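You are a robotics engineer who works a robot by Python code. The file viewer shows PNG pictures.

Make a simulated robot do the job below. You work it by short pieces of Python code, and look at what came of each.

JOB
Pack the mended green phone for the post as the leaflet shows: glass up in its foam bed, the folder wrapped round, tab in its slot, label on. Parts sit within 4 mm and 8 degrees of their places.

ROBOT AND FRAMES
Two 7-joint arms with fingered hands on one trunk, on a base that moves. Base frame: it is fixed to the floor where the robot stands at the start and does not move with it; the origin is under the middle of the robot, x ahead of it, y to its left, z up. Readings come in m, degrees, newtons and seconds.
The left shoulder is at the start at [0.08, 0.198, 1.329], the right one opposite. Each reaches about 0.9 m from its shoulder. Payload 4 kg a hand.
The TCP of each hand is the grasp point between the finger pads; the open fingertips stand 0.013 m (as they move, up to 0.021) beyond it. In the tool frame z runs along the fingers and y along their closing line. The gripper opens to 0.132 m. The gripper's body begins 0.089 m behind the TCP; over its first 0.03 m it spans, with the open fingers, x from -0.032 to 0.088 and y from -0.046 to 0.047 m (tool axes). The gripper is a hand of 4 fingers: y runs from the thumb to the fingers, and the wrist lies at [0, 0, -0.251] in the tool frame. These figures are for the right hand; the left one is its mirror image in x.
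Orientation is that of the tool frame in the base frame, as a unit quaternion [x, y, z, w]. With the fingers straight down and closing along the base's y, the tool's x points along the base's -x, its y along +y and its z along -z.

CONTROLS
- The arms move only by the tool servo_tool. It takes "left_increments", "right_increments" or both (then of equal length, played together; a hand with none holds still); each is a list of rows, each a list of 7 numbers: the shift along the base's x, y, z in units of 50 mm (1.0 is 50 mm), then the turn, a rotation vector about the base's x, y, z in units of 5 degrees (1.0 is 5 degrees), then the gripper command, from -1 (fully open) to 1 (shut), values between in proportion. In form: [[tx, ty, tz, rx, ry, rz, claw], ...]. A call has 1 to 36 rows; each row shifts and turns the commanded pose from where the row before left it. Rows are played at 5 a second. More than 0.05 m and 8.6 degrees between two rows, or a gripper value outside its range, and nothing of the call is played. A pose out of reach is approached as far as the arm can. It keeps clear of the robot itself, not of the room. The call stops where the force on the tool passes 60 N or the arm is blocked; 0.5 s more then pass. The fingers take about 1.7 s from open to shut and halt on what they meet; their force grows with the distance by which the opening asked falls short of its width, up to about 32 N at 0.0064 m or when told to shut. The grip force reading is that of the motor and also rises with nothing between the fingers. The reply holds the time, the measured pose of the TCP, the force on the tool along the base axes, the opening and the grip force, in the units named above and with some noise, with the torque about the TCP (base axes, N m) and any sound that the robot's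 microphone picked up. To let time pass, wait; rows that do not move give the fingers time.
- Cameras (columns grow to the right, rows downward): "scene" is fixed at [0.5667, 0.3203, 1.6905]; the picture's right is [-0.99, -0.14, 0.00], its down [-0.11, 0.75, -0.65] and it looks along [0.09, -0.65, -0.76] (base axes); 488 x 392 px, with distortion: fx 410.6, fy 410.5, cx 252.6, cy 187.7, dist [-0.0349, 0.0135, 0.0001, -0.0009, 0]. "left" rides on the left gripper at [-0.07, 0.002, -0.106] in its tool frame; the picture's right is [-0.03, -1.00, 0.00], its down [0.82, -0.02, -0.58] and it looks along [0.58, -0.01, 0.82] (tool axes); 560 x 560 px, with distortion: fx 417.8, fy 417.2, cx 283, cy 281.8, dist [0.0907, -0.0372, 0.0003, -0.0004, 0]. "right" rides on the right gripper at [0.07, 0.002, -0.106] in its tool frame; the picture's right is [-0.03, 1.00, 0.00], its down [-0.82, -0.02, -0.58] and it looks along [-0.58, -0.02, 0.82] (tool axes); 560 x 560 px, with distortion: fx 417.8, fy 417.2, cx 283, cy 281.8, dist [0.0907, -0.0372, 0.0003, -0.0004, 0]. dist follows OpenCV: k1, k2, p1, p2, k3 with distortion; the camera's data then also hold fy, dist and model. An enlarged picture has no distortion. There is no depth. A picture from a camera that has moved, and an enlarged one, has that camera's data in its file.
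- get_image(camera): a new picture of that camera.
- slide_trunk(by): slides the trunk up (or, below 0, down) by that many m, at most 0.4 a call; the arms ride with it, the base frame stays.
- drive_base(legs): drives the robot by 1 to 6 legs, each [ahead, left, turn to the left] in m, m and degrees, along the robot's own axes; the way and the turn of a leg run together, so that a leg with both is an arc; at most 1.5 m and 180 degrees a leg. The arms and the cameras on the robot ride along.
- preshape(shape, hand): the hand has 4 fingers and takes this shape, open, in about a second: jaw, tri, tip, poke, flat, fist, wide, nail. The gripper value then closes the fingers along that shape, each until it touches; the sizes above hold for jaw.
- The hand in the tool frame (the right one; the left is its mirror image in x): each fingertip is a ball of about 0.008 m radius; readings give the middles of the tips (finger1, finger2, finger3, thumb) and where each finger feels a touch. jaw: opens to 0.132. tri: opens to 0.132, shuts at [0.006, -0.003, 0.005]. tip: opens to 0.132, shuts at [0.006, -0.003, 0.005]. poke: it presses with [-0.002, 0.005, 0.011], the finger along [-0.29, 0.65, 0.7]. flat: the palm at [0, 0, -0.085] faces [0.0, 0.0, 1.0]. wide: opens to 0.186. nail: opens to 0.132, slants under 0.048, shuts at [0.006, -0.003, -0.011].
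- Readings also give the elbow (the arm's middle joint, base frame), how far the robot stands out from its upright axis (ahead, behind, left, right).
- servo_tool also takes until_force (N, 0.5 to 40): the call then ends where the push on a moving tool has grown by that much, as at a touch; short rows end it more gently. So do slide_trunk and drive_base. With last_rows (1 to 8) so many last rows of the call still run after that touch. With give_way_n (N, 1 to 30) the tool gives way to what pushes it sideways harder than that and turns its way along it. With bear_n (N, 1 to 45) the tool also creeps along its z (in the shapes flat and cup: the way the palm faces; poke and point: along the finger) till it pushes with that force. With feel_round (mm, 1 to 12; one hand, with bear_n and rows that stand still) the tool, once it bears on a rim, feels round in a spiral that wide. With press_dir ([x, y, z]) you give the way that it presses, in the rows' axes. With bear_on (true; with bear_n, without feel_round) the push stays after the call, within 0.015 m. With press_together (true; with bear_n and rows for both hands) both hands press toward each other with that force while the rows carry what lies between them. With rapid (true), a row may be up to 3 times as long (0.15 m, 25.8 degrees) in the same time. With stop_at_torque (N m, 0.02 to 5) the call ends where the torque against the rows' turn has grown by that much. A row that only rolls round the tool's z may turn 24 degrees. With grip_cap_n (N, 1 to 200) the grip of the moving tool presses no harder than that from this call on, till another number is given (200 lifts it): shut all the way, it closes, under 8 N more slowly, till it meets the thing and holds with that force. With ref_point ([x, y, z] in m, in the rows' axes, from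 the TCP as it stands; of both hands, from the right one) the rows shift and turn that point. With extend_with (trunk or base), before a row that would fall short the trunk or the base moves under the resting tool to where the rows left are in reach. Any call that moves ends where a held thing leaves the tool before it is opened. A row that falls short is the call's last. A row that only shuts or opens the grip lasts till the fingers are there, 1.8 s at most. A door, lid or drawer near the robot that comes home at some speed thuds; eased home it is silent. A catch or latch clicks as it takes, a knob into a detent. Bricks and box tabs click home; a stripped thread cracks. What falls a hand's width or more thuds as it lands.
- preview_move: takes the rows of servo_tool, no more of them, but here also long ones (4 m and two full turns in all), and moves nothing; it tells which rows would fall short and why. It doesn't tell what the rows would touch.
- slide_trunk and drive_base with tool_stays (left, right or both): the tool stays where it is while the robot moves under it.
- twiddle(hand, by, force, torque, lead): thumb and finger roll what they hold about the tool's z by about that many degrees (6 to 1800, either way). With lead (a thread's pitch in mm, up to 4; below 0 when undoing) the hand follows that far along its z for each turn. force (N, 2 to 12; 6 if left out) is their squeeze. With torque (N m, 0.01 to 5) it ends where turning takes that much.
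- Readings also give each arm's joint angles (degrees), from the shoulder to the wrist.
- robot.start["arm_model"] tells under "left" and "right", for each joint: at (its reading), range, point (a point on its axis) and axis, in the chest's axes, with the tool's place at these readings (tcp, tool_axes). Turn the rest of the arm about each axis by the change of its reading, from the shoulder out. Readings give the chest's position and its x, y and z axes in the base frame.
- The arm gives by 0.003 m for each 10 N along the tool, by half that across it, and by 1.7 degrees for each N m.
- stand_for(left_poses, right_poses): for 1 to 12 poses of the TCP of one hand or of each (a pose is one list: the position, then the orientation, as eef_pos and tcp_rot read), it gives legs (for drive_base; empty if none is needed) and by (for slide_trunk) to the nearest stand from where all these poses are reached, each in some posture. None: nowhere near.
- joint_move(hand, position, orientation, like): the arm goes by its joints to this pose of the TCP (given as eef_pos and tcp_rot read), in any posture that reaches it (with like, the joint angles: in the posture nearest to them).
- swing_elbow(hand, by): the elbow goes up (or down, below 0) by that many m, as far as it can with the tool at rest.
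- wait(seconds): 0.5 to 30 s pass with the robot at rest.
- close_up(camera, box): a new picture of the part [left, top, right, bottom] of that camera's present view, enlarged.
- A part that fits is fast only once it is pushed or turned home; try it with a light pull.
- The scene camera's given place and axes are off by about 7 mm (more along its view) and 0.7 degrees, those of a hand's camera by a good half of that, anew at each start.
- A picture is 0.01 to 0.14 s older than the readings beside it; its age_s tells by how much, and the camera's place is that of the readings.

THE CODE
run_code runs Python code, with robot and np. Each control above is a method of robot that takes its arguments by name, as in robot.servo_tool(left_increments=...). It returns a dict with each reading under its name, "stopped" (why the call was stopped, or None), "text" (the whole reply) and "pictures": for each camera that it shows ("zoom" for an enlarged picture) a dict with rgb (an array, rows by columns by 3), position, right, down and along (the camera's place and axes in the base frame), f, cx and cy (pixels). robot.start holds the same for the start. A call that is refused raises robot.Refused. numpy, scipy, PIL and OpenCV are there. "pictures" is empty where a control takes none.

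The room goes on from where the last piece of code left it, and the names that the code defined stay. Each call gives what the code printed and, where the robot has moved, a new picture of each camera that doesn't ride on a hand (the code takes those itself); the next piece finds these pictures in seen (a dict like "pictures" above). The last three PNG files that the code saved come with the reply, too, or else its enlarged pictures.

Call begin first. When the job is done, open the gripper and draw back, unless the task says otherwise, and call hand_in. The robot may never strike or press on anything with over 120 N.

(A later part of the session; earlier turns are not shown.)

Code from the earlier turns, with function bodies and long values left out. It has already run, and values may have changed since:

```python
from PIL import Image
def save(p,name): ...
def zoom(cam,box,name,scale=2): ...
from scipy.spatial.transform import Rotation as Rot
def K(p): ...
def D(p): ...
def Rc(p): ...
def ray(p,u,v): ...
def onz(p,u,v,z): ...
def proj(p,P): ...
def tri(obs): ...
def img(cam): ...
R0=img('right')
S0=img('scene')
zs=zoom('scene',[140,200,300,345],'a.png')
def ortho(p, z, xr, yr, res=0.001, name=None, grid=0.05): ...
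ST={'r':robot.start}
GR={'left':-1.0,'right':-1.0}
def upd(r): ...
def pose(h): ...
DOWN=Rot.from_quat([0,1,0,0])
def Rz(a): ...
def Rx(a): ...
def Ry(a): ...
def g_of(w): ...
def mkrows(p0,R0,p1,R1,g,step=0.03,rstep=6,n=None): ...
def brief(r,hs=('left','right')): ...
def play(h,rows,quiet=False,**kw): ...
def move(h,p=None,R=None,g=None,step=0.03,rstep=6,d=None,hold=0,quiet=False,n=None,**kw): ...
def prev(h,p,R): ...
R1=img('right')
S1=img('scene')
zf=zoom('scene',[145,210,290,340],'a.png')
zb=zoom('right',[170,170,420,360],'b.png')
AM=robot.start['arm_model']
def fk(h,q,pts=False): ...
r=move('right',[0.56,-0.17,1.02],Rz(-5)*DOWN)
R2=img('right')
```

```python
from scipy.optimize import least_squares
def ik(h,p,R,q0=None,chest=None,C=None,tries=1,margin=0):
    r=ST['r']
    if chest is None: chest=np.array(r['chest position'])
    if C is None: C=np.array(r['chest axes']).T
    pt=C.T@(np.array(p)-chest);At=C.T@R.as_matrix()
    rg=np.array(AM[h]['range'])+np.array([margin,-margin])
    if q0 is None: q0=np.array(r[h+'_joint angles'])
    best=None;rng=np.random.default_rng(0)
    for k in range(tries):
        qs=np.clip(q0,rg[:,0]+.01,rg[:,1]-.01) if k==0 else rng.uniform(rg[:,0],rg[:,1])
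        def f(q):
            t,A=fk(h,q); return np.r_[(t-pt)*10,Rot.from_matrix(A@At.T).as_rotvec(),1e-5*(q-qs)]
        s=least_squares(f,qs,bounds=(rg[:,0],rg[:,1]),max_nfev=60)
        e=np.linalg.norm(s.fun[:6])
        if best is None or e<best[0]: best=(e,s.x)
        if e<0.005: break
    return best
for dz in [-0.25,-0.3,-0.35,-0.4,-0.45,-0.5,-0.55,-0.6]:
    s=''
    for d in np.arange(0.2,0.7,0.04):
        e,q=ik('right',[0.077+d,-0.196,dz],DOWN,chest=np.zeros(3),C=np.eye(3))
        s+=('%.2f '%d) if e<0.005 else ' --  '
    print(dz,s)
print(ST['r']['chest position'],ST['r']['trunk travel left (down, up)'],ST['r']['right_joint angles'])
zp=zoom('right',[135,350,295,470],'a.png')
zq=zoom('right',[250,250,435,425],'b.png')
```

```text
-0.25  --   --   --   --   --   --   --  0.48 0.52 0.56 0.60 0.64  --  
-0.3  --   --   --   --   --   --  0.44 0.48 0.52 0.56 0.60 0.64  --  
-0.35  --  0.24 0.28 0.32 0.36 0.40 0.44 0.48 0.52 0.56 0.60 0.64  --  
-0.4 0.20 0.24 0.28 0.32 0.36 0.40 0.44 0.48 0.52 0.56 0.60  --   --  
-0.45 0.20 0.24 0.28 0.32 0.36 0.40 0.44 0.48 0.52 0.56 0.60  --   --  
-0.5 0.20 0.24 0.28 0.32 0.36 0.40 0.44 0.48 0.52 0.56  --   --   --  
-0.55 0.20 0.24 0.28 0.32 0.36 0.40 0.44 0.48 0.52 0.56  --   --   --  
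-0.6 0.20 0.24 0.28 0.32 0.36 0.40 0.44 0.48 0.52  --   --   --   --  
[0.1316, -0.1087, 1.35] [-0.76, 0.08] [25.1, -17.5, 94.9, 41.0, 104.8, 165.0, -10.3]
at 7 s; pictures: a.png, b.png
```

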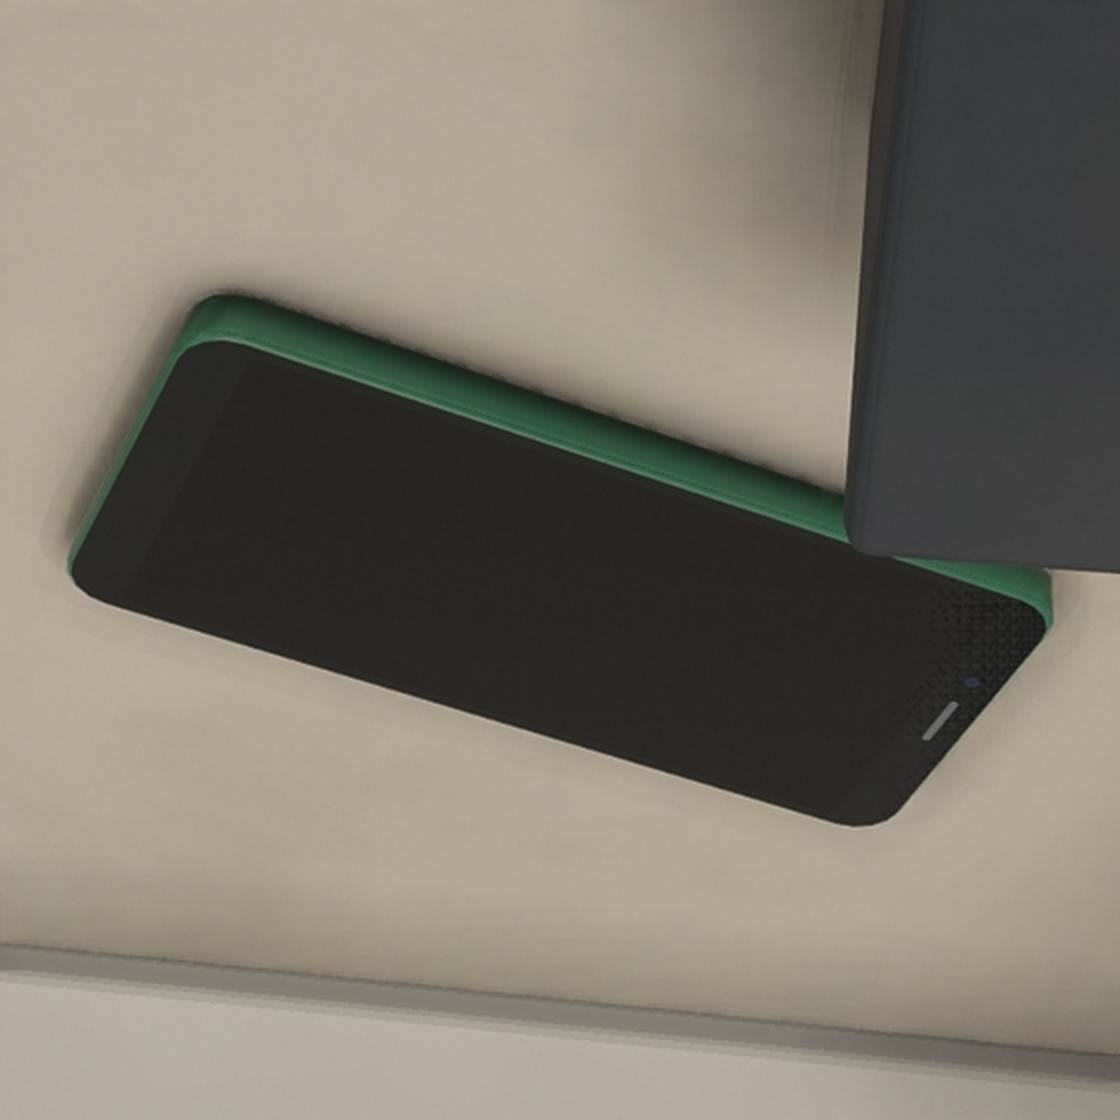

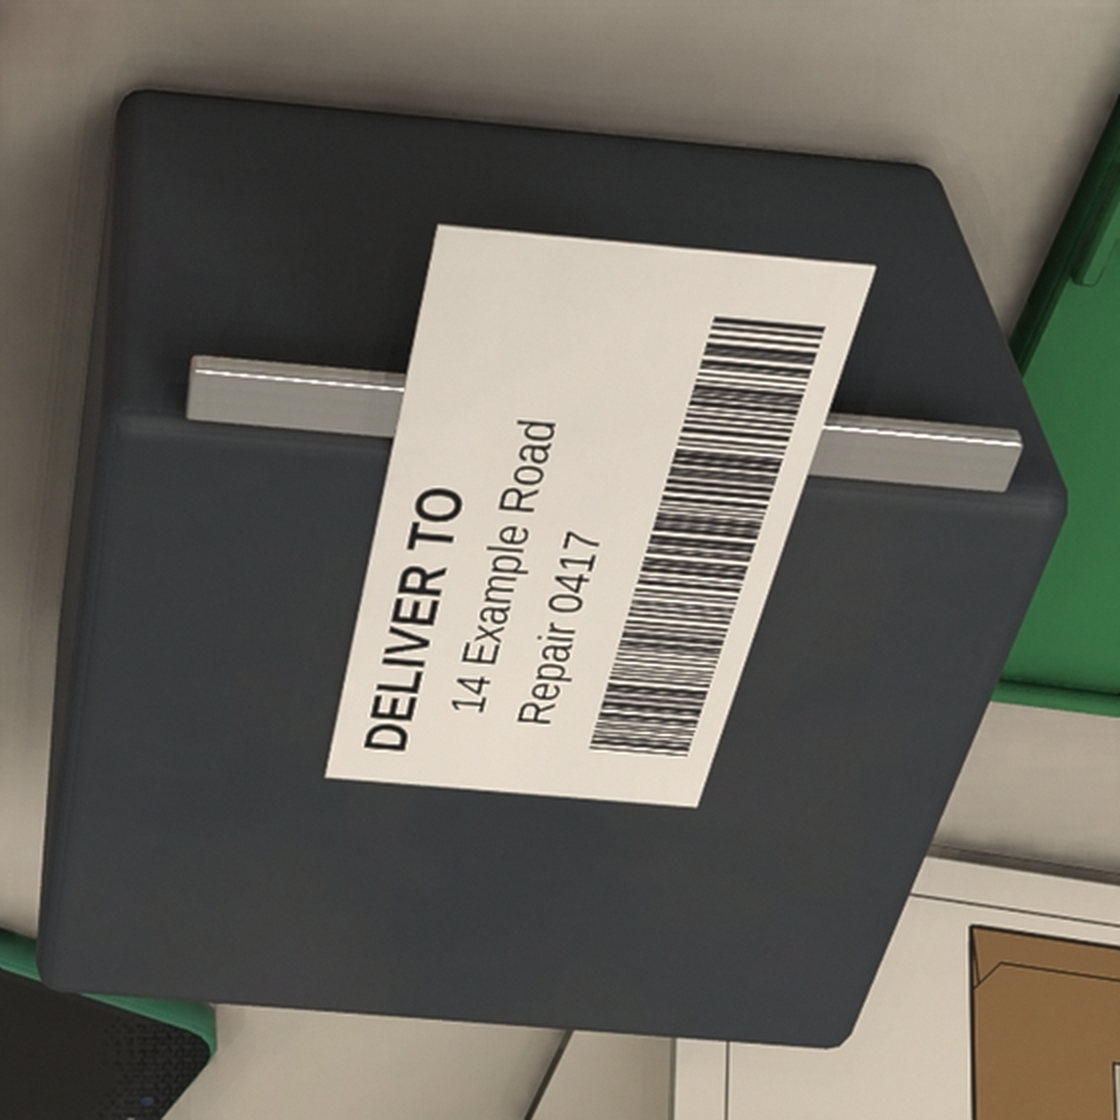

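```python
r=upd(robot.slide_trunk(by=0.04))
r=move('left',[0.60,0.16,1.02],Rz(-5)*DOWN)
r=move('right',[0.56,-0.50,1.01],Rz(-5)*DOWN)
r=move('right',[0.56,-0.155,1.0],Rz(-5)*DOWN)
R3=img('right'); save(R3,'a.png')
print(r['chest position'])
```

```text
t=10.7 stop=None
 left p=[0.5982 0.1609 1.0193] q=[0.043 0.999 0.001 0.   ] F=[-0.4, 0.2, 0.4] M=[-0.02, -0.01, 0.02] w=0.1318 gf=0.0
  # left joints allow a turn about the tool's z of: [10.0, -350.0]
t=11.7 stop=None
 right p=[ 0.5598 -0.5001  1.0095] q=[ 0.044  0.999 -0.003  0.001] F=[-0.3, 0.2, -0.7] M=[-0.04, 0.02, -0.04] w=0.1319 gf=0.1
  # right joints allow a turn about the tool's z of: [170.0, -190.0]
t=15.3 stop=None
 right p=[ 0.5609 -0.1532  1.0008] q=[0.043 0.999 0.    0.002] F=[-0.6, -0.1, -0.3] M=[0.0, 0.0, 0.0] w=0.1319 gf=0.0
  # right joints allow a turn about the tool's z of: [120.0, -240.0]
[0.1312, -0.1063, 1.3987]
at 15 s; pictures: scene, a.png
```

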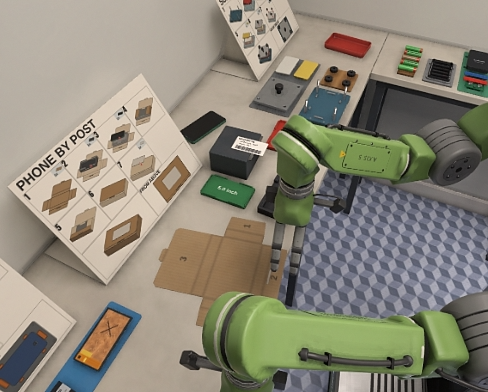

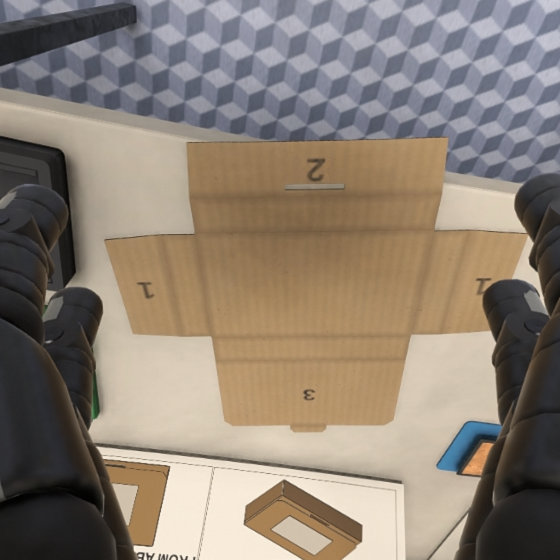

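```python
zA=zoom('right',[95,65,535,505],'a.png')
r=move('right',[0.66,-0.26,0.99],Rz(55)*DOWN,hold=2)
R4=img('right'); zB=zoom('right',[60,60,500,500],'b.png')
```

```text
t=18.2 stop=None
 right p=[ 0.6579 -0.2603  0.9897] q=[-0.461  0.888  0.002 -0.001] F=[-0.2, 0.0, 0.4] M=[0.03, 0.01, 0.01] w=0.1319 gf=0.1
  # left_mean force: [0.15, 0.29, 0.27] | right_mean force: [0.15, 0.12, -0.26] | right joints allow a turn about the tool's z of: [200.0, -170.0]
at 18 s; pictures: scene, a.png, b.png
```

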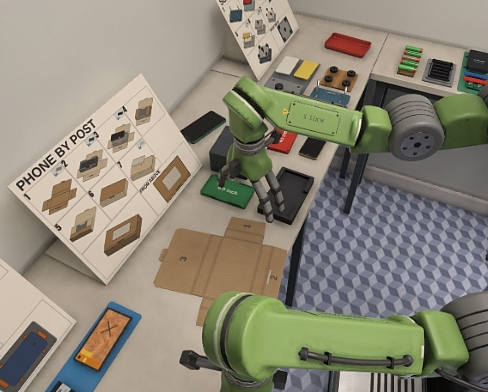

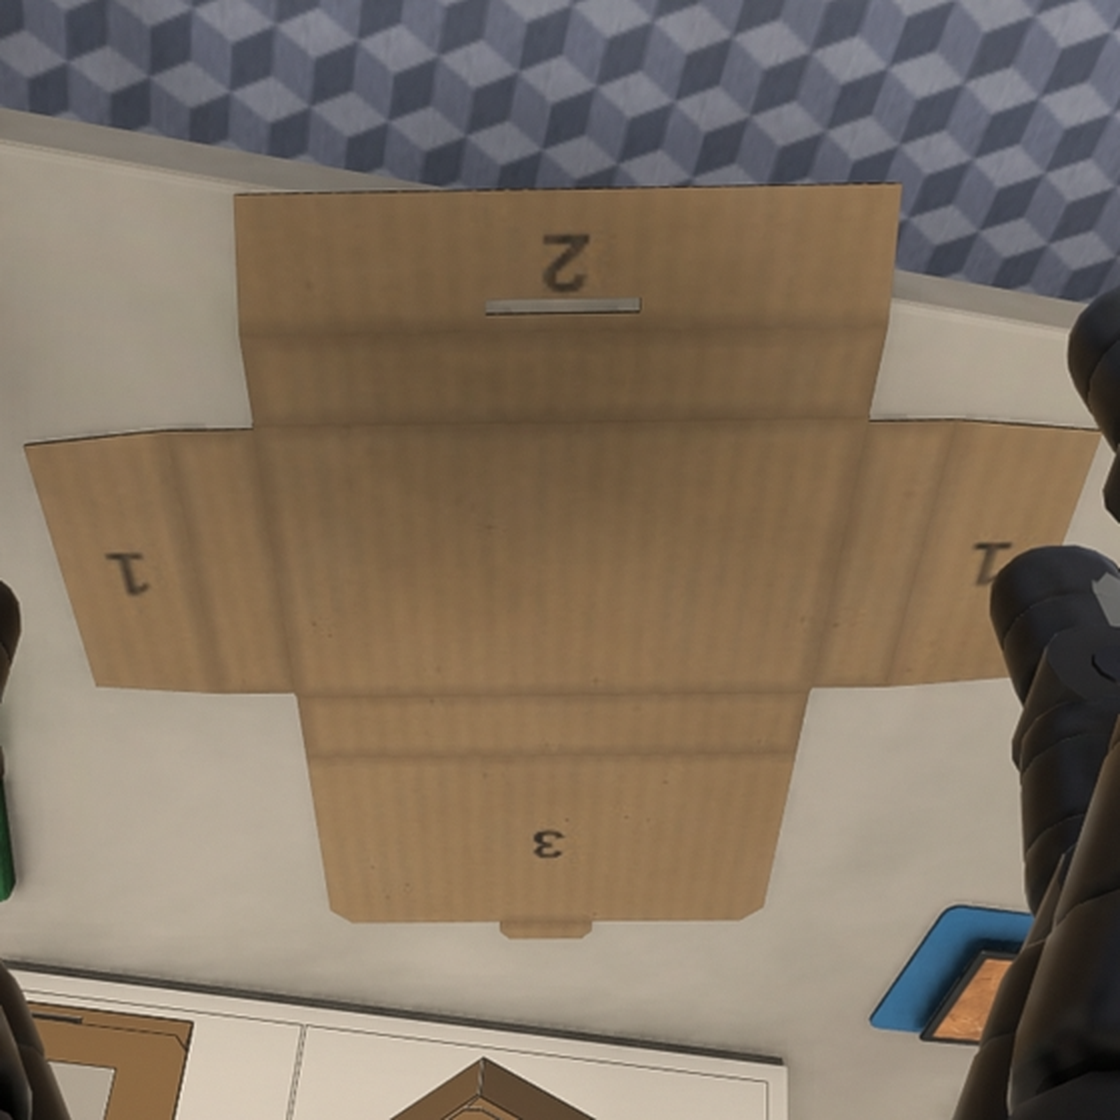

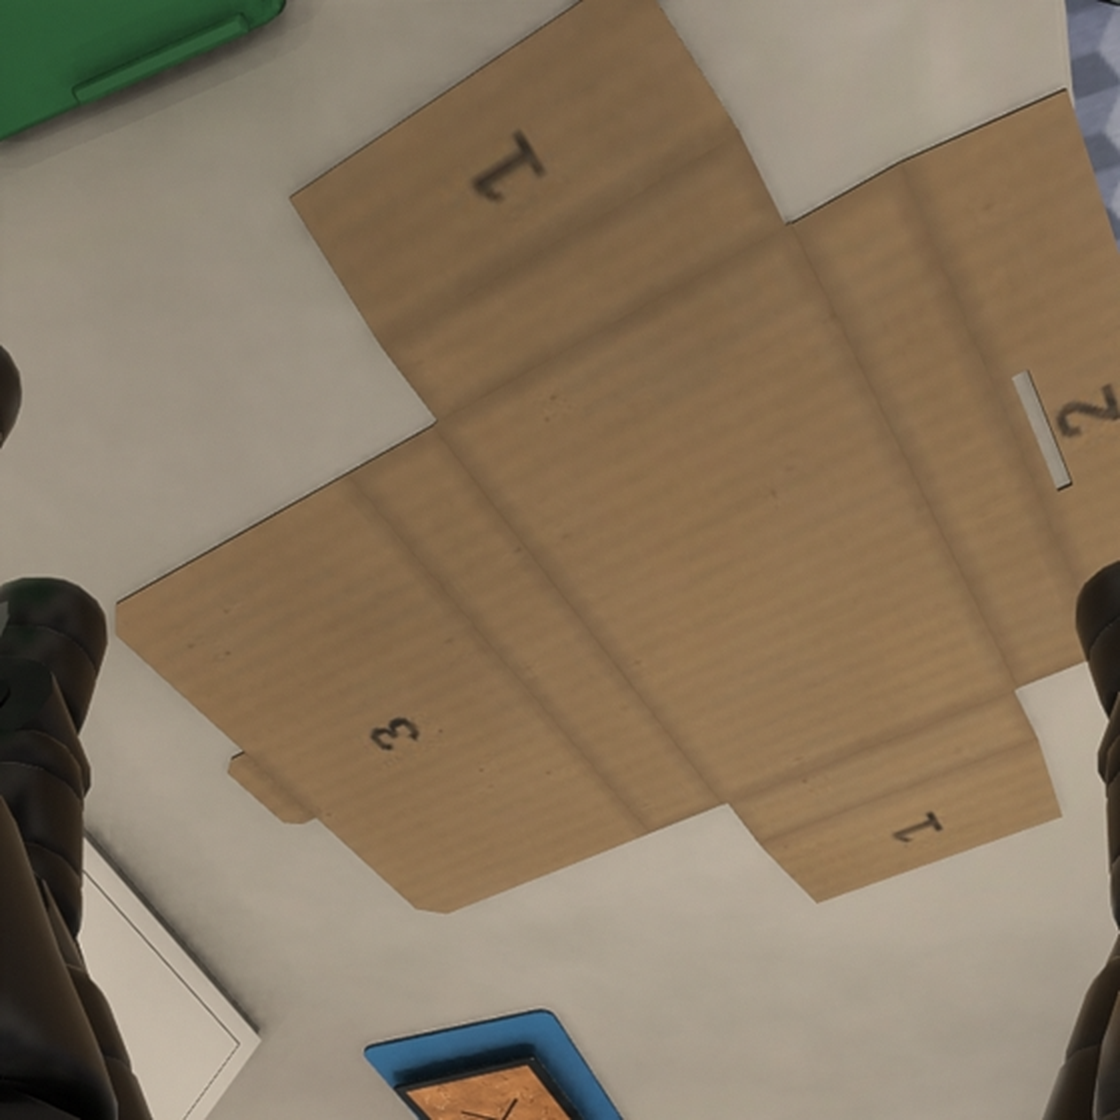

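```python
def H(p,u,v,s=2): return (p,(u+0.5)/s-0.5,(v+0.5)/s-0.5)
pts={
'base_fr':[(zA,252,429),(zB,787,224),(zf,757,204)],
'base_br':[(zA,297,694),(zB,436,422),(zf,526,158)],
'base_bl':[(zA,811,688),(zB,728,803),(zf,401,524)],
'base_fl':[(zA,870,421),(zB,1016,689),(zf,657,582)],
'R_tip_b':[(zA,97,686),(zB,290,198),(zf,575,40)],
'R_tip_f':[(zA,25,445),None,(zf,778,77)],
'R_mid_f':[(zA,165,431),(zB,738,130),(zf,768,156)],
'L_tip_b':[None,(zB,817,902),(zf,358,690)],
'L_tip_f':[(zA,1101,433),(zB,1062,816),(zf,603,746)],
'L_mid_f':[(zA,955,420),(zB,1039,741),(zf,641,641)],
'F_tip_r':[(zA,234,196),(zB,1066,91),(zf,907,241)],
'F_tip_l':[(zA,902,184),None,(zf,832,606)],
'F_mid_r':[(zA,239,332),(zB,902,162),(zf,823,217)],
'slot_r_in':[(zA,486,314),(zB,1012,376),(zf,802,354)],
'slot_l_in':[(zA,641,311),(zB,1059,490),(zf,782,443)],
'slot_r_out':[(zA,486,301),(zB,1028,370),(zf,811,355)],
'lid_r1':[(zA,331,910),(zB,116,604),(zf,265,108)],
'lid_r2':[(zA,352,922),(zB,117,635),(zf,238,120)],
'lid_l1':[(zA,763,907),(zB,446,913),(zf,115,460)],
'lid_l2':[(zA,742,919),(zB,415,909),(zf,102,438)],
'tab_r0':[(zA,500,921),(zB,245,753),(zf,190,232)],
'tab_r2':[(zA,509,938),(zB,228,771),(zf,161,238)],
'tab_l0':[(zA,592,920),(zB,315,819),(zf,157,309)],
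'lid_hl':[(zA,797,754),(zB,650,832),(zf,330,506)],
'lid_hr':[(zA,307,759),(zB,345,473),(zf,453,145)],
}
FP={}
for k,o in pts.items():
    a=[H(*x) for x in o if x]
    X,e=tri(a);FP[k]=X
    s=''
    if o[0] and o[1]: s=tri([H(*x) for x in o[:2]])
    print(k,X,e,s)
```

```text
base_fr [ 0.6226 -0.2229  0.8509] [0.0024, 0.0013, 0.0018] (array([ 0.6232, -0.2234,  0.8518]), [0.0016, 0.0016])
base_br [ 0.7192 -0.2317  0.8504] [0.0022, 0.0016, 0.0018] (array([ 0.7208, -0.2319,  0.8495]), [0.0016, 0.0016])
base_bl [ 0.7343 -0.0672  0.8505] [0.0023, 0.0011, 0.0019] (array([ 0.7346, -0.0682,  0.8516]), [0.0015, 0.0015])
base_fl [ 0.638  -0.058   0.8509] [0.0027, 0.0012, 0.0019] (array([ 0.6384, -0.0594,  0.8525]), [0.0017, 0.0017])
R_tip_b [ 0.7093 -0.2943  0.8499] [0.002, 0.0015, 0.0013] (array([ 0.71  , -0.2947,  0.8499]), [0.0017, 0.0017])
R_tip_f [ 0.62   -0.2818  0.8566] [0.0004, 0.0004] 
R_mid_f [ 0.621  -0.2468  0.8503] [0.0024, 0.0014, 0.0016] (array([ 0.6216, -0.2472,  0.8509]), [0.0018, 0.0018])
L_tip_b [ 0.7352 -0.0037  0.8488] [0.001, 0.001] 
L_tip_f [0.6479 0.0038 0.8516] [0.0028, 0.001, 0.0026] (array([0.6486, 0.0021, 0.8532]), [0.0016, 0.0016])
L_mid_f [ 0.6403 -0.0351  0.8519] [0.0022, 0.0003, 0.0021] (array([ 0.6406, -0.037 ,  0.8539]), [0.0009, 0.0009])
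F_tip_r [ 0.561  -0.2128  0.8519] [0.0022, 0.0012, 0.0015] (array([ 0.5618, -0.2131,  0.8525]), [0.0016, 0.0016])
F_tip_l [ 0.5749 -0.0566  0.8538] [0.0023, 0.0023] 
F_mid_r [ 0.5953 -0.22    0.851 ] [0.002, 0.0011, 0.0014] (array([ 0.5959, -0.2203,  0.8514]), [0.0014, 0.0014])
slot_r_in [ 0.5968 -0.157   0.8514] [0.0023, 0.0012, 0.0017] (array([ 0.5975, -0.1575,  0.8521]), [0.0016, 0.0016])
slot_l_in [ 0.6    -0.1184  0.8515] [0.0024, 0.0012, 0.0019] (array([ 0.6009, -0.119 ,  0.8522]), [0.0016, 0.0016])
slot_r_out [ 0.5931 -0.1566  0.852 ] [0.0023, 0.0012, 0.0016] (array([ 0.5938, -0.1572,  0.8528]), [0.0016, 0.0016])
lid_r1 [ 0.8314 -0.2418  0.8492] [0.0019, 0.0014, 0.0015] (array([ 0.833 , -0.2422,  0.8486]), [0.0014, 0.0014])
lid_r2 [ 0.8406 -0.2346  0.8488] [0.0015, 0.0009, 0.0012] (array([ 0.8404, -0.2351,  0.8496]), [0.001, 0.001])
lid_l1 [ 0.8464 -0.078   0.8496] [0.0022, 0.0014, 0.0022] (array([ 0.8477, -0.0784,  0.8498]), [0.0015, 0.0015])
lid_l2 [ 0.854  -0.086   0.8492] [0.002, 0.0015, 0.002] (array([ 0.8563, -0.0857,  0.8485]), [0.0014, 0.0014])
tab_r0 [ 0.8454 -0.1783  0.8494] [0.0016, 0.0011, 0.0013] (array([ 0.8467, -0.1785,  0.849 ]), [0.0012, 0.0012])
tab_r2 [ 0.8568 -0.1754  0.8485] [0.0021, 0.0012, 0.002] (array([ 0.857 , -0.1761,  0.8493]), [0.0014, 0.0014])
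tab_l0 [ 0.8489 -0.1428  0.8493] [0.0015, 0.001, 0.0018] (array([ 0.8501, -0.1431,  0.8492]), [0.0009, 0.0009])
lid_hl [ 0.7624 -0.0706  0.851 ] [0.0029, 0.0017, 0.0026] (array([ 0.7637, -0.0711,  0.8513]), [0.0019, 0.0019])
lid_hr [ 0.7496 -0.2344  0.8493] [0.0021, 0.0016, 0.0011] (array([ 0.75  , -0.2347,  0.8495]), [0.0018, 0.0018])
at 18 s; pictures: none, as the robot has not moved
```

```python
VW=[]
def view(h,box=(60,60,500,500),name=None,scale=2):
    upd(robot.wait(seconds=0.5))
    r=robot.close_up(camera=h,box=list(box)); z=r['pictures']['zoom']
    z['hand']=h
    if name:
        im=Image.fromarray(np.asarray(z['rgb']).astype('uint8')); im.resize((im.width*scale,im.height*scale),Image.LANCZOS).save(name)
    return z
zA['hand']=zB['hand']='right'
r=move('right',[0.70,-0.08,0.99],Rz(-70)*DOWN,quiet=True); zC=view('right',name='a.png')
r=move('right',[0.60,-0.15,0.94],Rz(-5)*Ry(15)*DOWN,quiet=True); zD=view('right',name='b.png')
r=move('right',[0.52,-0.36,0.97],Rz(-15)*Ry(10)*DOWN); zE=view('right',name='c.png')
```

```text
t=29.6 stop=None
 right p=[ 0.5186 -0.3578  0.9718] q=[ 0.13   0.988  0.012 -0.083] F=[-0.9, -0.7, 0.5] M=[0.0, 0.0, -0.01] w=0.1319 gf=0.0
  # right joints allow a turn about the tool's z of: [150.0, -210.0]
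at 30 s; pictures: scene, a.png, b.png, c.png
```

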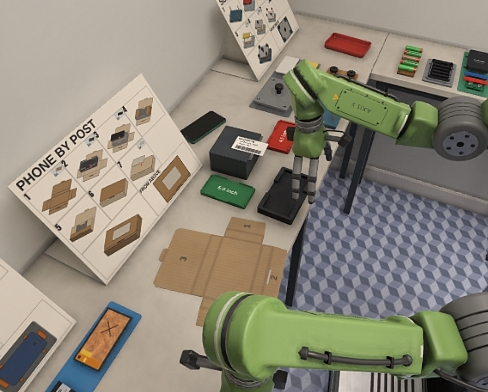

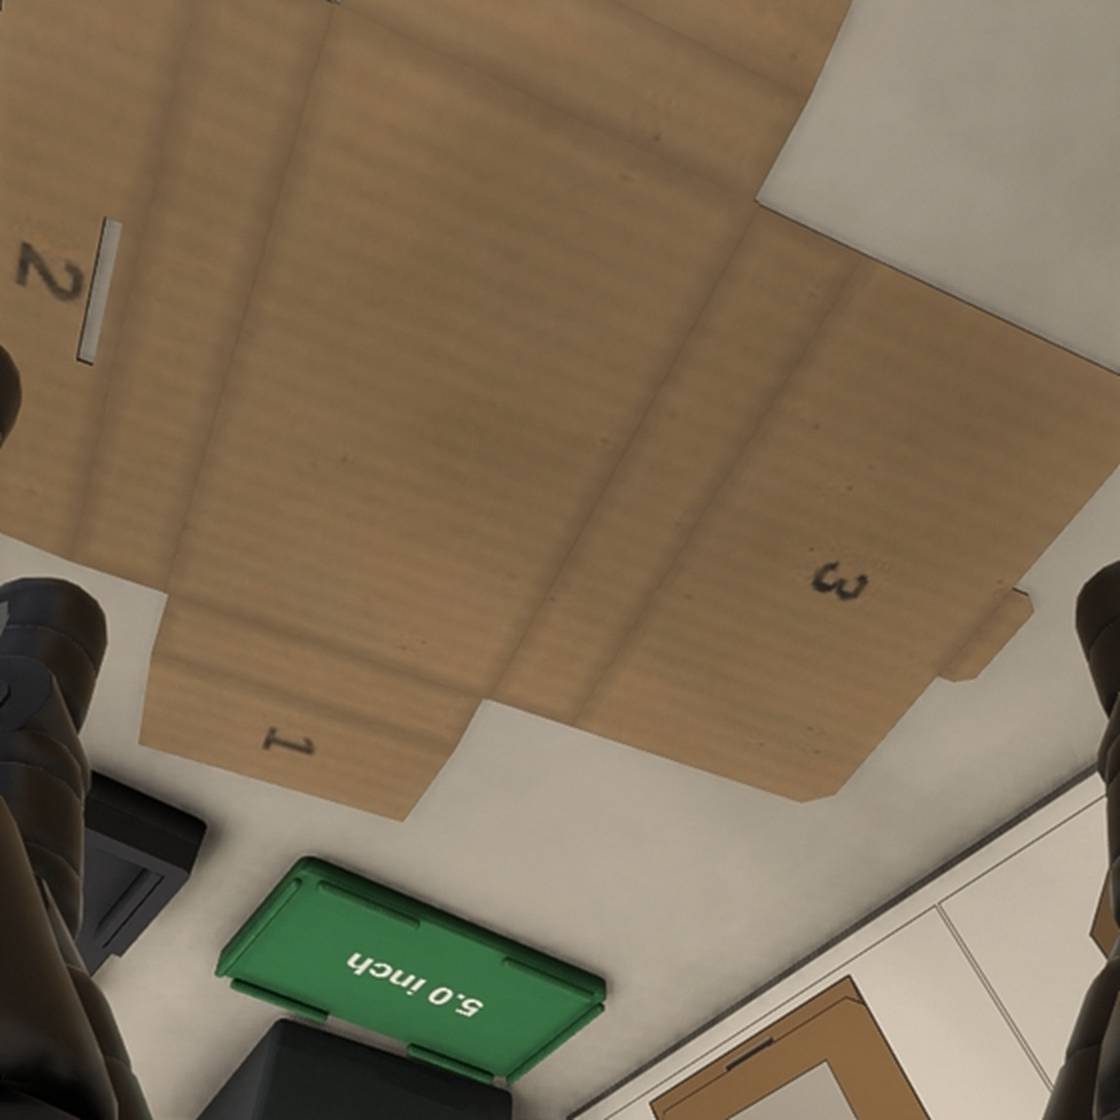

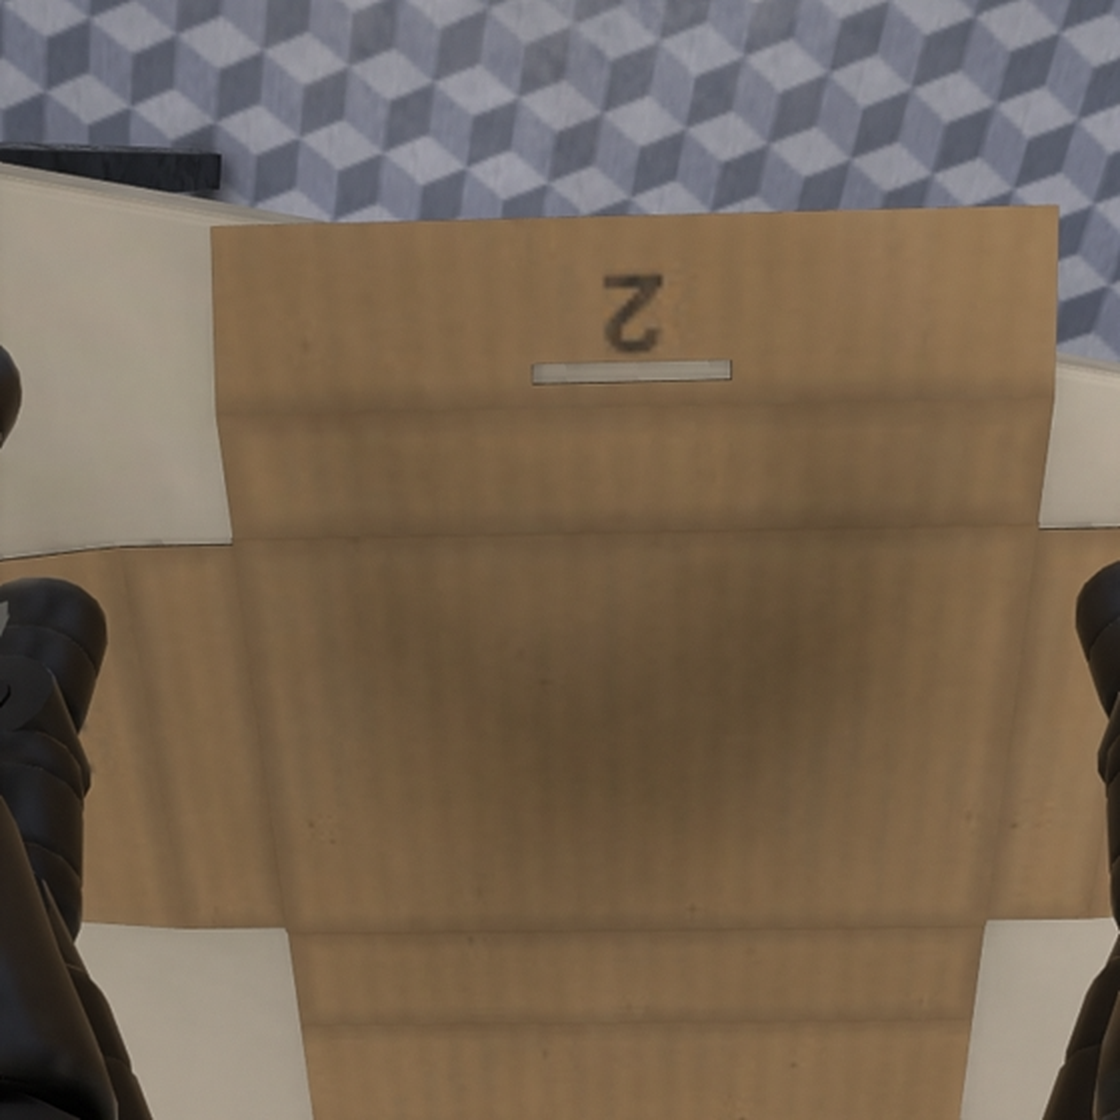

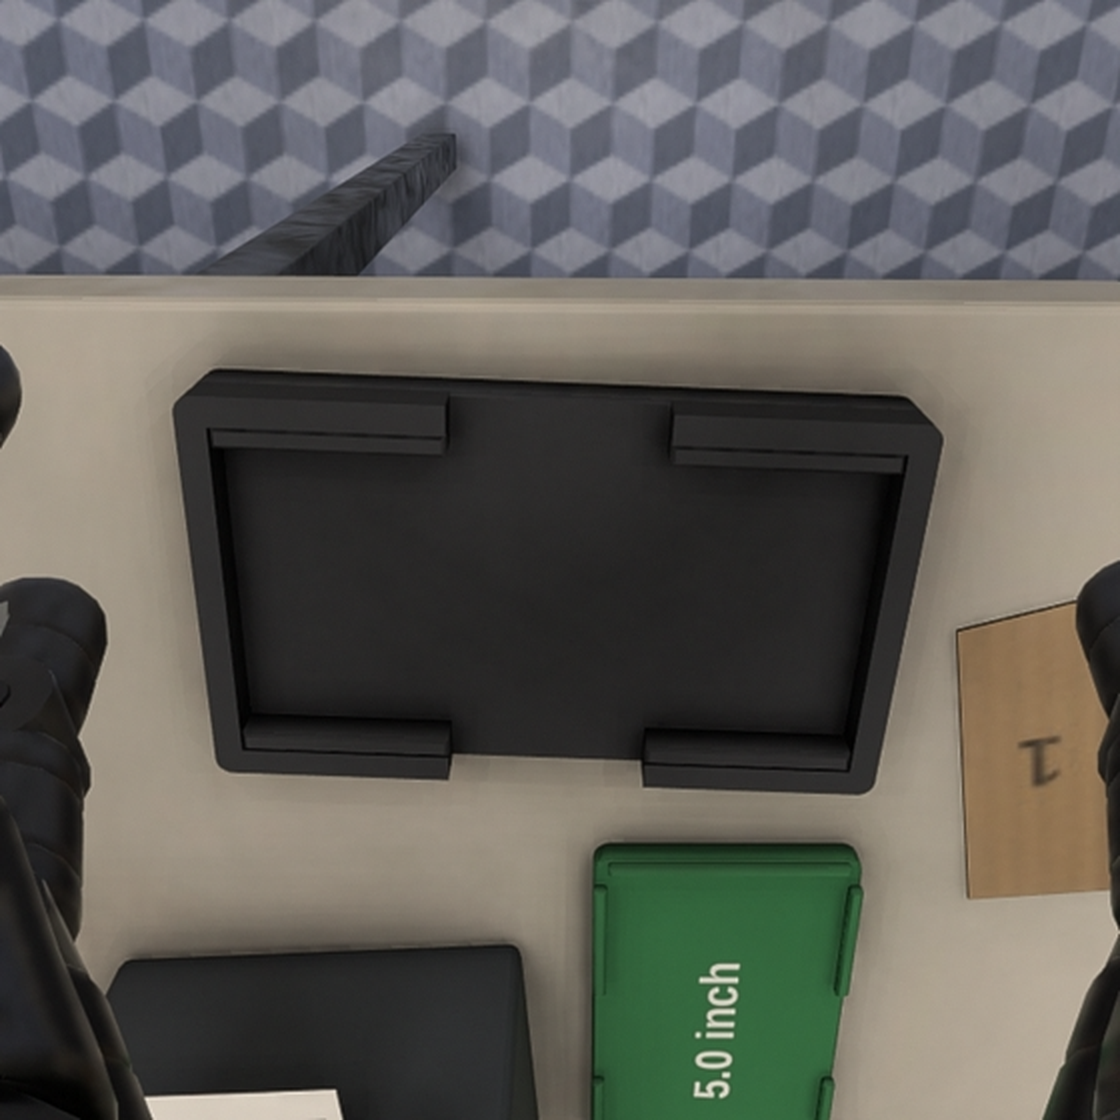

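```python
pts2={k:[x for x in v if x] for k,v in pts.items()}
def add(z,d):
    for k,(u,v) in d.items(): pts2.setdefault(k,[]).append((z,u,v))
add(zC,{'base_fr':(167,595),'base_br':(484,699),'base_bl':(757,203),'R_tip_b':(404,822),'R_tip_f':(139,744),'slot_r_in':(93,365),'slot_l_in':(123,221),'slot_r_out':(77,361),'lid_r1':(802,802),'lid_r2':(835,795),'tab_r0':(938,676),'tab_l0':(1014,589),'R_mid_f':(152,652)})
add(zD,{'base_fr':(232,545),'base_br':(287,928),'base_bl':(986,920),'base_fl':(1039,529),'F_tip_r':(211,227),'F_tip_l':(1059,205),'slot_r_in':(532,385),'slot_l_in':(732,380),'slot_r_out':(532,364),'R_mid_f':(118,547)})
add(zE,{'R_tip_f':(957,631),'R_tip_b':(968,899)})
for z in (zf,zs,S0,S1): z['hand']='scene'
for z in (R0,R1,R2,R3,R4,zb,zp,zq): z['hand']='right'
CAL={'right':np.zeros(6),'left':np.zeros(6),'scene':np.zeros(6)}
def cal(p,c=None):
    if c is None: c=CAL[p['hand']]
    q=dict(p);R=Rc(p);q['position']=np.array(p['position'])+R.T@c[:3]
    R2_=Rot.from_rotvec(c[3:]).as_matrix()@R
    q['right'],q['down'],q['along']=R2_;return q
keys=[k for k in pts2 if len(pts2[k])>=2 and 'lid_h' not in k and 'mid' not in k]
def res(x):
    cr=x[:6];cs=x[6:12];z0=x[12];out=[]
    for i,k in enumerate(keys):
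        P=np.r_[x[13+2*i:15+2*i],z0]
        for (z,u,v) in pts2[k]:
            _,uu,vv=H(z,u,v); out+=list(proj(cal(z,cr if z['hand']=='right' else cs),P)[0]-[uu,vv])
    out+=list(cr[:3]/0.004*0.5)+list(cr[3:]/0.007*0.5)+list(cs[:3]/0.007*0.5)+list(cs[3:]/0.012*0.5)
    return np.array(out)
x0=np.r_[np.zeros(12),0.85,np.concatenate([FP[k][:2] for k in keys])]
s=least_squares(res,x0,loss='soft_l1',x_scale=0.001)
print(s.x[:13],np.std(s.fun),np.abs(s.fun).max())
CAL['right']=s.x[:6].copy();CAL['scene']=s.x[6:12].copy()
for i,k in enumerate(keys): FP[k]=np.r_[s.x[13+2*i:15+2*i],s.x[12]];print(k,FP[k])
def T(*obs): return tri([H(cal(z),u,v) for z,u,v in obs])
def Z(z,u,v,h): return onz(*H(cal(z),u,v),h)
fo={'gap_bl':[(zb,569,829),(zE,643,786)],'gap_br':[(zb,338,775),(zE,449,779)],'in_br':[(zb,92,691),(zE,242,750)],'in_bl':[(zb,815,859),(zE,849,770)],'in_fr':[(zb,175,317),(zE,207,428)],'in_fl':[(zb,984,537),(zE,908,457)],'floor_br':[(zb,349,744),(zE,453,754)],'floor_bl':[(zb,568,794),(zE,642,759)],'gap_fr':[(zb,474,360),(zE,446,406)],'gap_fl':[(zb,737,424),(zE,673,415)]}
FO={}
for k,o in fo.items(): X,e=T(*o);FO[k]=X;print(k,X,e)
```

```text
[-0.0025 -0.0001 -0.0028  0.0019  0.0018 -0.0012 -0.003   0.0037 -0.0011 -0.0074 -0.0027 -0.0118  0.8517] 0.6987947247688611 2.663121884142498
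base_fr [ 0.6237 -0.2256  0.8517]
base_br [ 0.7201 -0.2347  0.8517]
base_bl [ 0.7365 -0.07    0.8517]
base_fl [ 0.6399 -0.0602  0.8517]
R_tip_b [ 0.7104 -0.2982  0.8517]
R_tip_f [ 0.6222 -0.2894  0.8517]
L_tip_b [ 0.7384 -0.0065  0.8517]
L_tip_f [0.6505 0.0024 0.8517]
F_tip_r [ 0.5618 -0.2152  0.8517]
F_tip_l [ 0.577  -0.0585  0.8517]
slot_r_in [ 0.5981 -0.1591  0.8517]
slot_l_in [ 0.6017 -0.1203  0.8517]
slot_r_out [ 0.5942 -0.1588  0.8517]
lid_r1 [ 0.8325 -0.2459  0.8517]
lid_r2 [ 0.8413 -0.2386  0.8517]
lid_l1 [ 0.8489 -0.0814  0.8517]
lid_l2 [ 0.8562 -0.0896  0.8517]
tab_r0 [ 0.847  -0.1822  0.8517]
tab_r2 [ 0.8582 -0.1792  0.8517]
tab_l0 [ 0.8507 -0.1465  0.8517]
gap_bl [ 0.6337 -0.3748  0.8683] [0.0004, 0.0004]
gap_br [ 0.618  -0.4207  0.8684] [0.0003, 0.0003]
in_br [ 0.5947 -0.4661  0.8697] [0.0003, 0.0003]
in_bl [ 0.6419 -0.3245  0.87  ] [0.0005, 0.0005]
in_fr [ 0.5169 -0.4401  0.8689] [0.0, 0.0]
in_fl [ 0.567  -0.2974  0.8652] [0.0, 0.0]
floor_br [ 0.6137 -0.4186  0.8642] [0.0005, 0.0005]
floor_bl [ 0.6348 -0.3746  0.8558] [0.0002, 0.0002]
gap_fr [ 0.5271 -0.39    0.8673] [0.0, 0.0]
gap_fl [ 0.5442 -0.3439  0.8618] [0.0004, 0.0004]
at 30 s; pictures: none, as the robot has not moved
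```

```python
r=move('right',[0.565,-0.43,0.965],Rz(71.5)*DOWN); zF=view('right',name='a.png')
print(r['right_joint angles'])
```

```text
t=33.5 stop=None
 right p=[ 0.5651 -0.4319  0.961 ] q=[-0.586  0.81   0.003 -0.001] F=[0.1, 0.1, -0.7] M=[0.01, 0.0, -0.03] w=0.1319 gf=0.1
  # right joints allow a turn about the tool's z of: [240.0, -130.0]
[13.2, -24.7, 78.2, 47.5, 135.3, 126.5, -44.5]
at 34 s; pictures: scene, a.png
```

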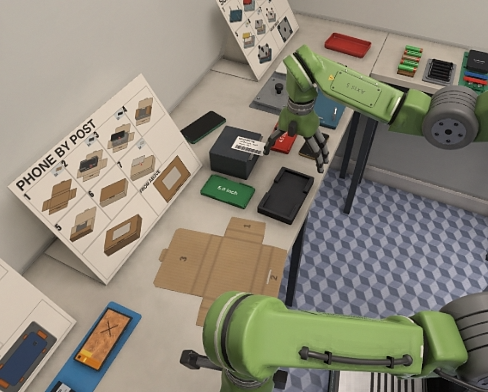

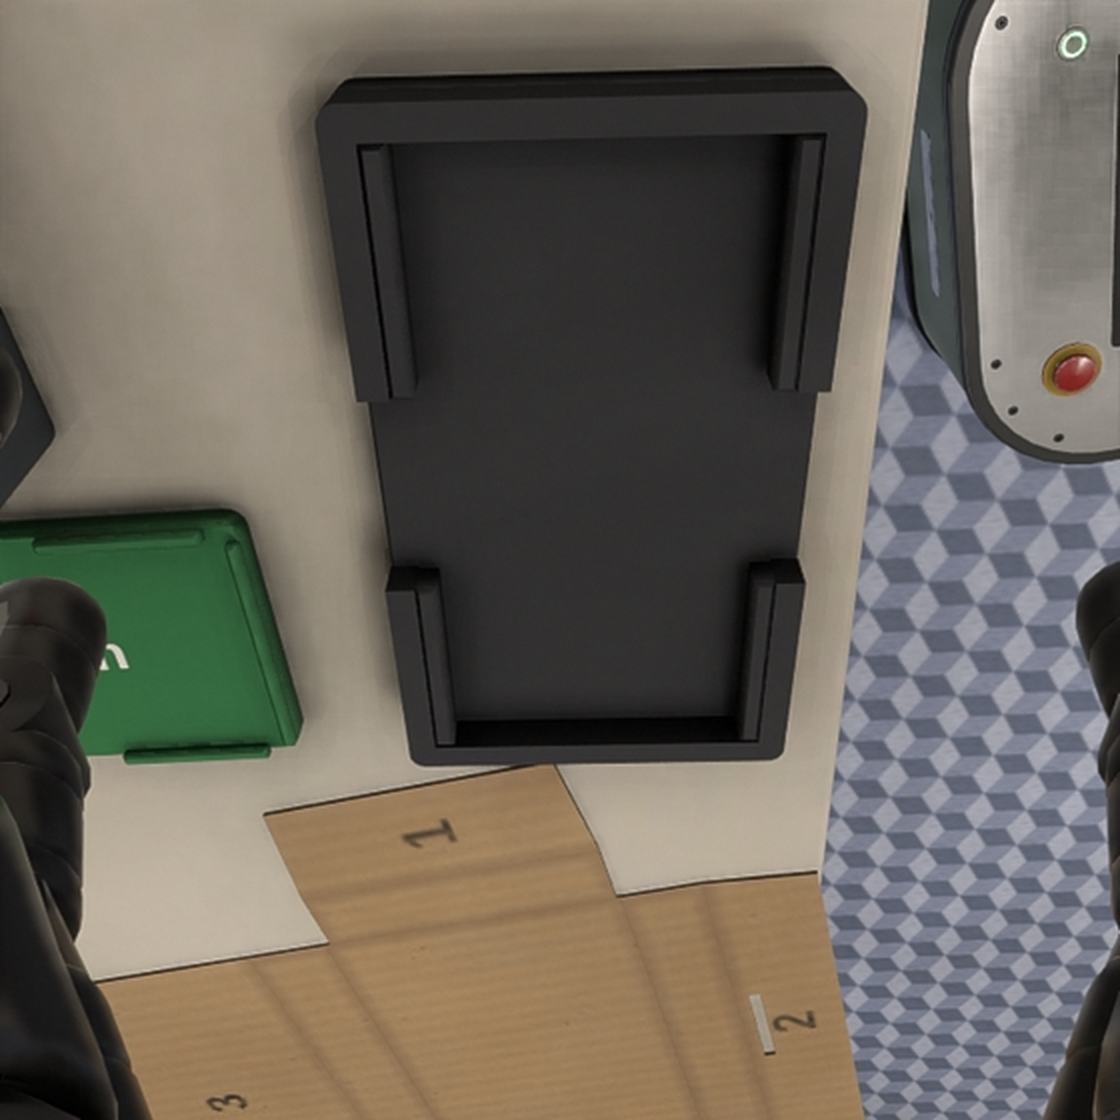

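```python
ex={'gap_bl':(386,591),'gap_br':(356,402),'in_br':(357,144),'in_bl':(436,745),'in_fr':(826,133),'in_fl':(757,741),'floor_br':(370,404),'gap_fr':(832,391),'gap_fl':(805,584)}
for k,uv in ex.items():
    X,e=T(*(fo[k][1:]+[(zF,*uv)]));FO[k]=X;print(k,X,e)
print(Z(zF,263,815,0.8517),FP['R_tip_b'],Z(zF,617,896,0.8517),FP['base_fr'])
c=np.mean([FO[k] for k in('in_br','in_bl','in_fr','in_fl')],0);print(c,np.mean([FO[k] for k in('gap_br','gap_bl','gap_fr','gap_fl')],0))
u=(FO['in_bl']+FO['in_fl']-FO['in_br']-FO['in_fr'])/2;v=(FO['in_bl']-FO['in_fl']+FO['in_br']-FO['in_fr'])/2
print(np.linalg.norm(u),np.linalg.norm(v),np.degrees(np.arctan2(u[1],u[0])),np.degrees(np.arctan2(v[1],v[0])))
print('gap',np.linalg.norm(FO['gap_bl']-FO['gap_br']),'W',np.linalg.norm(FO['gap_bl']-FO['gap_fl']))
h=c[2]
print('L',np.linalg.norm(Z(zF,590,97,h)-Z(zF,597,762,h)))
print('rib gap',np.linalg.norm(Z(zF,392,397,h)-Z(zF,780,390,h)),np.linalg.norm(Z(zF,413,395,h-0.006)-Z(zF,770,388,h-0.006)))
for k,uv in {'edge':(908,170),'e2':(840,690)}.items(): print(Z(zF,*uv,0.85))
```

```text
gap_bl [ 0.6316 -0.3744  0.8719] [0.0002, 0.0002]
gap_br [ 0.6166 -0.4197  0.8717] [0.0004, 0.0004]
in_br [ 0.5939 -0.4649  0.8721] [0.0003, 0.0003]
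in_bl [ 0.6415 -0.3249  0.8711] [0.0, 0.0]
in_fr [ 0.5164 -0.4385  0.8724] [0.0002, 0.0002]
in_fl [ 0.5641 -0.2988  0.8721] [0.0001, 0.0001]
floor_br [ 0.6141 -0.4174  0.8676] [0.0019, 0.0019]
gap_fr [ 0.5258 -0.389   0.8723] [0.0001, 0.0001]
gap_fl [ 0.5413 -0.3441  0.8729] [0.0006, 0.0006]
[ 0.7104 -0.2993  0.8517] [ 0.7104 -0.2982  0.8517] [ 0.6246 -0.2271  0.8517] [ 0.6237 -0.2256  0.8517]
[ 0.579  -0.3818  0.8719] [ 0.5788 -0.3818  0.8722]
0.14779148254285387 0.08182191498325174 71.18718563553989 -18.723552060707153
gap 0.0477293966833711 W 0.0953142875386628
L 0.16092594763278206
rib gap 0.07819990035264801 0.07404743179351504
[ 0.4997 -0.4189  0.85  ]
[ 0.5405 -0.287   0.85  ]
at 34 s; pictures: none, as the robot has not moved
```

```python
def grip(h,w=None,g=None,n=1,quiet=True,**kw):
    if g is None: g=g_of(w)
    return play(h,[[0]*6+[g]]*n,quiet,**kw)
def shape(h,s):
    r=upd(robot.preshape(shape=s,hand=h));GR[h]=-1.0;return r
for s in ['jaw','tri','tip','nail']:
    r=shape('right',s)
    for g in [-1,-0.7,-0.4,-0.1,0.3,0.5,0.7,1]:
        r=grip('right',g=g,n=2);print(s,g,r['right_grip_width'],r['right_fingertips'])
    if s=='nail':
        grip('right',g=0.5,n=2);save(img('right'),'a.png')
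r=shape('right','poke');print(r['right_fingertips']);save(img('right'),'b.png')
r=shape('right','flat');print(r['right_fingertips'])
r=shape('right','jaw')
```

```text
jaw -1 0.1319 [[0.0185, 0.0735, 0.0046], [-0.0179, 0.0747, 0.0052], [-0.0179, -0.0749, 0.0047], [0.018, -0.0742, 0.0052]]
jaw -0.7 0.1084 [[0.0178, 0.0626, 0.006], [-0.0186, 0.0617, 0.0062], [-0.0177, -0.0619, 0.0056], [0.0179, -0.0644, 0.0052]]
jaw -0.4 0.0892 [[0.0185, 0.0533, 0.0049], [-0.0182, 0.0535, 0.0053], [-0.0173, -0.0528, 0.004], [0.0183, -0.0534, 0.0052]]
jaw -0.1 0.0714 [[0.0179, 0.0437, 0.0051], [-0.018, 0.0428, 0.0053], [-0.0176, -0.043, 0.005], [0.0181, -0.0438, 0.0046]]
jaw 0.3 0.0471 [[0.0178, 0.0306, 0.005], [-0.0183, 0.0308, 0.0051], [-0.0181, -0.0305, 0.005], [0.0178, -0.0318, 0.0047]]
jaw 0.5 0.0318 [[0.0182, 0.024, 0.0058], [-0.0182, 0.0241, 0.0062], [-0.0176, -0.0238, 0.006], [0.0179, -0.024, 0.0049]]
jaw 0.7 0.0189 [[0.0183, 0.0168, 0.0047], [-0.0183, 0.0174, 0.0056], [-0.0176, -0.0168, 0.0054], [0.017, -0.0165, 0.0054]]
jaw 1 0.0 [[0.0175, 0.0041, 0.0037], [-0.0177, 0.0043, 0.0049], [-0.018, -0.0037, 0.0049], [0.0185, -0.0053, 0.0037]]
tri -1 0.1315 [[0.0179, 0.0739, 0.005], [-0.0182, 0.0745, 0.0053], [-0.0174, -0.0748, 0.0051], [0.0178, -0.0754, 0.0047]]
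tri -0.7 0.1098 [[0.0181, 0.062, 0.006], [-0.0177, 0.0634, 0.0053], [-0.0181, -0.0627, 0.006], [0.0185, -0.0635, 0.005]]
tri -0.4 0.0885 [[0.0183, 0.0524, 0.0062], [-0.0178, 0.0529, 0.006], [-0.0174, -0.0517, 0.006], [0.0177, -0.0537, 0.0064]]
tri -0.1 0.0715 [[0.0178, 0.0437, 0.0051], [-0.0182, 0.0427, 0.0055], [-0.0182, -0.0441, 0.0053], [0.0186, -0.0441, 0.0052]]
tri 0.3 0.046 [[0.0181, 0.0316, 0.0057], [-0.0183, 0.0312, 0.005], [-0.0175, -0.0304, 0.0045], [0.0182, -0.0316, 0.0053]]
tri 0.5 0.0336 [[0.018, 0.0235, 0.0048], [-0.0179, 0.0238, 0.0046], [-0.0183, -0.0229, 0.0057], [0.0184, -0.0242, 0.0051]]
tri 0.7 0.0189 [[0.0174, 0.0171, 0.0043], [-0.0179, 0.0181, 0.0045], [-0.018, -0.017, 0.0044], [0.0188, -0.017, 0.0046]]
tri 1 0.0 [[0.0181, 0.0043, 0.0042], [-0.0186, 0.005, 0.0054], [-0.0181, -0.0055, 0.0053], [0.0179, -0.0054, 0.0043]]
tip -1 0.1313 [[0.0173, 0.0738, 0.0055], [-0.0183, 0.0742, 0.0052], [-0.0181, -0.0742, 0.0058], [0.0183, -0.0735, 0.0041]]
tip -0.7 0.1064 [[0.0178, 0.0617, 0.0067], [-0.0181, 0.061, 0.0056], [-0.0177, -0.0609, 0.0065], [0.0184, -0.0628, 0.0061]]
tip -0.4 0.0901 [[0.0181, 0.052, 0.0044], [-0.0176, 0.0534, 0.0069], [-0.0182, -0.0523, 0.0061], [0.0177, -0.0538, 0.0047]]
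tip -0.1 0.0723 [[0.019, 0.0437, 0.0053], [-0.0174, 0.0441, 0.0056], [-0.0176, -0.043, 0.0048], [0.0175, -0.0439, 0.0051]]
tip 0.3 0.0465 [[0.0172, 0.0316, 0.0051], [-0.0181, 0.0301, 0.0055], [-0.0175, -0.031, 0.0044], [0.0185, -0.0311, 0.0053]]
tip 0.5 0.0327 [[0.0181, 0.0237, 0.0053], [-0.0182, 0.0244, 0.0051], [-0.0185, -0.0244, 0.0037], [0.0168, -0.0242, 0.0047]]
tip 0.7 0.0192 [[0.0184, 0.0165, 0.0052], [-0.0181, 0.0167, 0.0058], [-0.0188, -0.0169, 0.0049], [0.0178, -0.0175, 0.005]]
tip 1 0.0 [[0.0175, 0.0055, 0.0046], [-0.0179, 0.0049, 0.0037], [-0.0178, -0.0038, 0.0043], [0.0189, -0.0037, 0.004]]
nail -1 0.1317 [[0.018, 0.0739, 0.0046], [-0.018, 0.0741, 0.005], [-0.0182, -0.0745, 0.0059], [0.0178, -0.0739, 0.0049]]
nail -0.7 0.107 [[0.0182, 0.0635, 0.0063], [-0.0174, 0.0627, 0.006], [-0.0177, -0.0632, 0.0058], [0.0183, -0.0636, 0.0055]]
nail -0.4 0.0906 [[0.0186, 0.0536, 0.0056], [-0.0179, 0.0539, 0.0048], [-0.018, -0.0534, 0.0054], [0.018, -0.0543, 0.0066]]
nail -0.1 0.0719 [[0.0179, 0.0428, 0.0046], [-0.0185, 0.0432, 0.0048], [-0.0182, -0.0427, 0.005], [0.0184, -0.0436, 0.0055]]
nail 0.3 0.0436 [[0.0179, 0.0297, -0.0111], [-0.018, 0.0313, -0.0113], [-0.0177, -0.031, -0.011], [0.0173, -0.0315, -0.0117]]
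nail 0.5 0.0294 [[0.0178, 0.0241, -0.0111], [-0.0177, 0.0239, -0.0115], [-0.0176, -0.0241, -0.0108], [0.0188, -0.0239, -0.0107]]
nail 0.7 0.0166 [[0.0179, 0.0168, -0.0115], [-0.0173, 0.0169, -0.0108], [-0.0179, -0.0178, -0.0114], [0.0175, -0.0176, -0.0102]]
nail 1 0.0 [[0.0182, 0.0045, -0.0119], [-0.0182, 0.004, -0.0121], [-0.0182, -0.0055, -0.0119], [0.0183, -0.0055, -0.0112]]
[[0.0174, 0.0079, -0.031], [-0.0178, 0.0083, -0.0301], [-0.0179, -0.0095, -0.031], [0.0011, 0.0022, 0.0049]]
[[0.0173, 0.0192, 0.0145], [-0.0175, 0.0104, 0.0147], [-0.0177, -0.0114, 0.0156], [0.0077, 0.0251, -0.0005]]
at 85 s; pictures: scene, a.png, b.png
```

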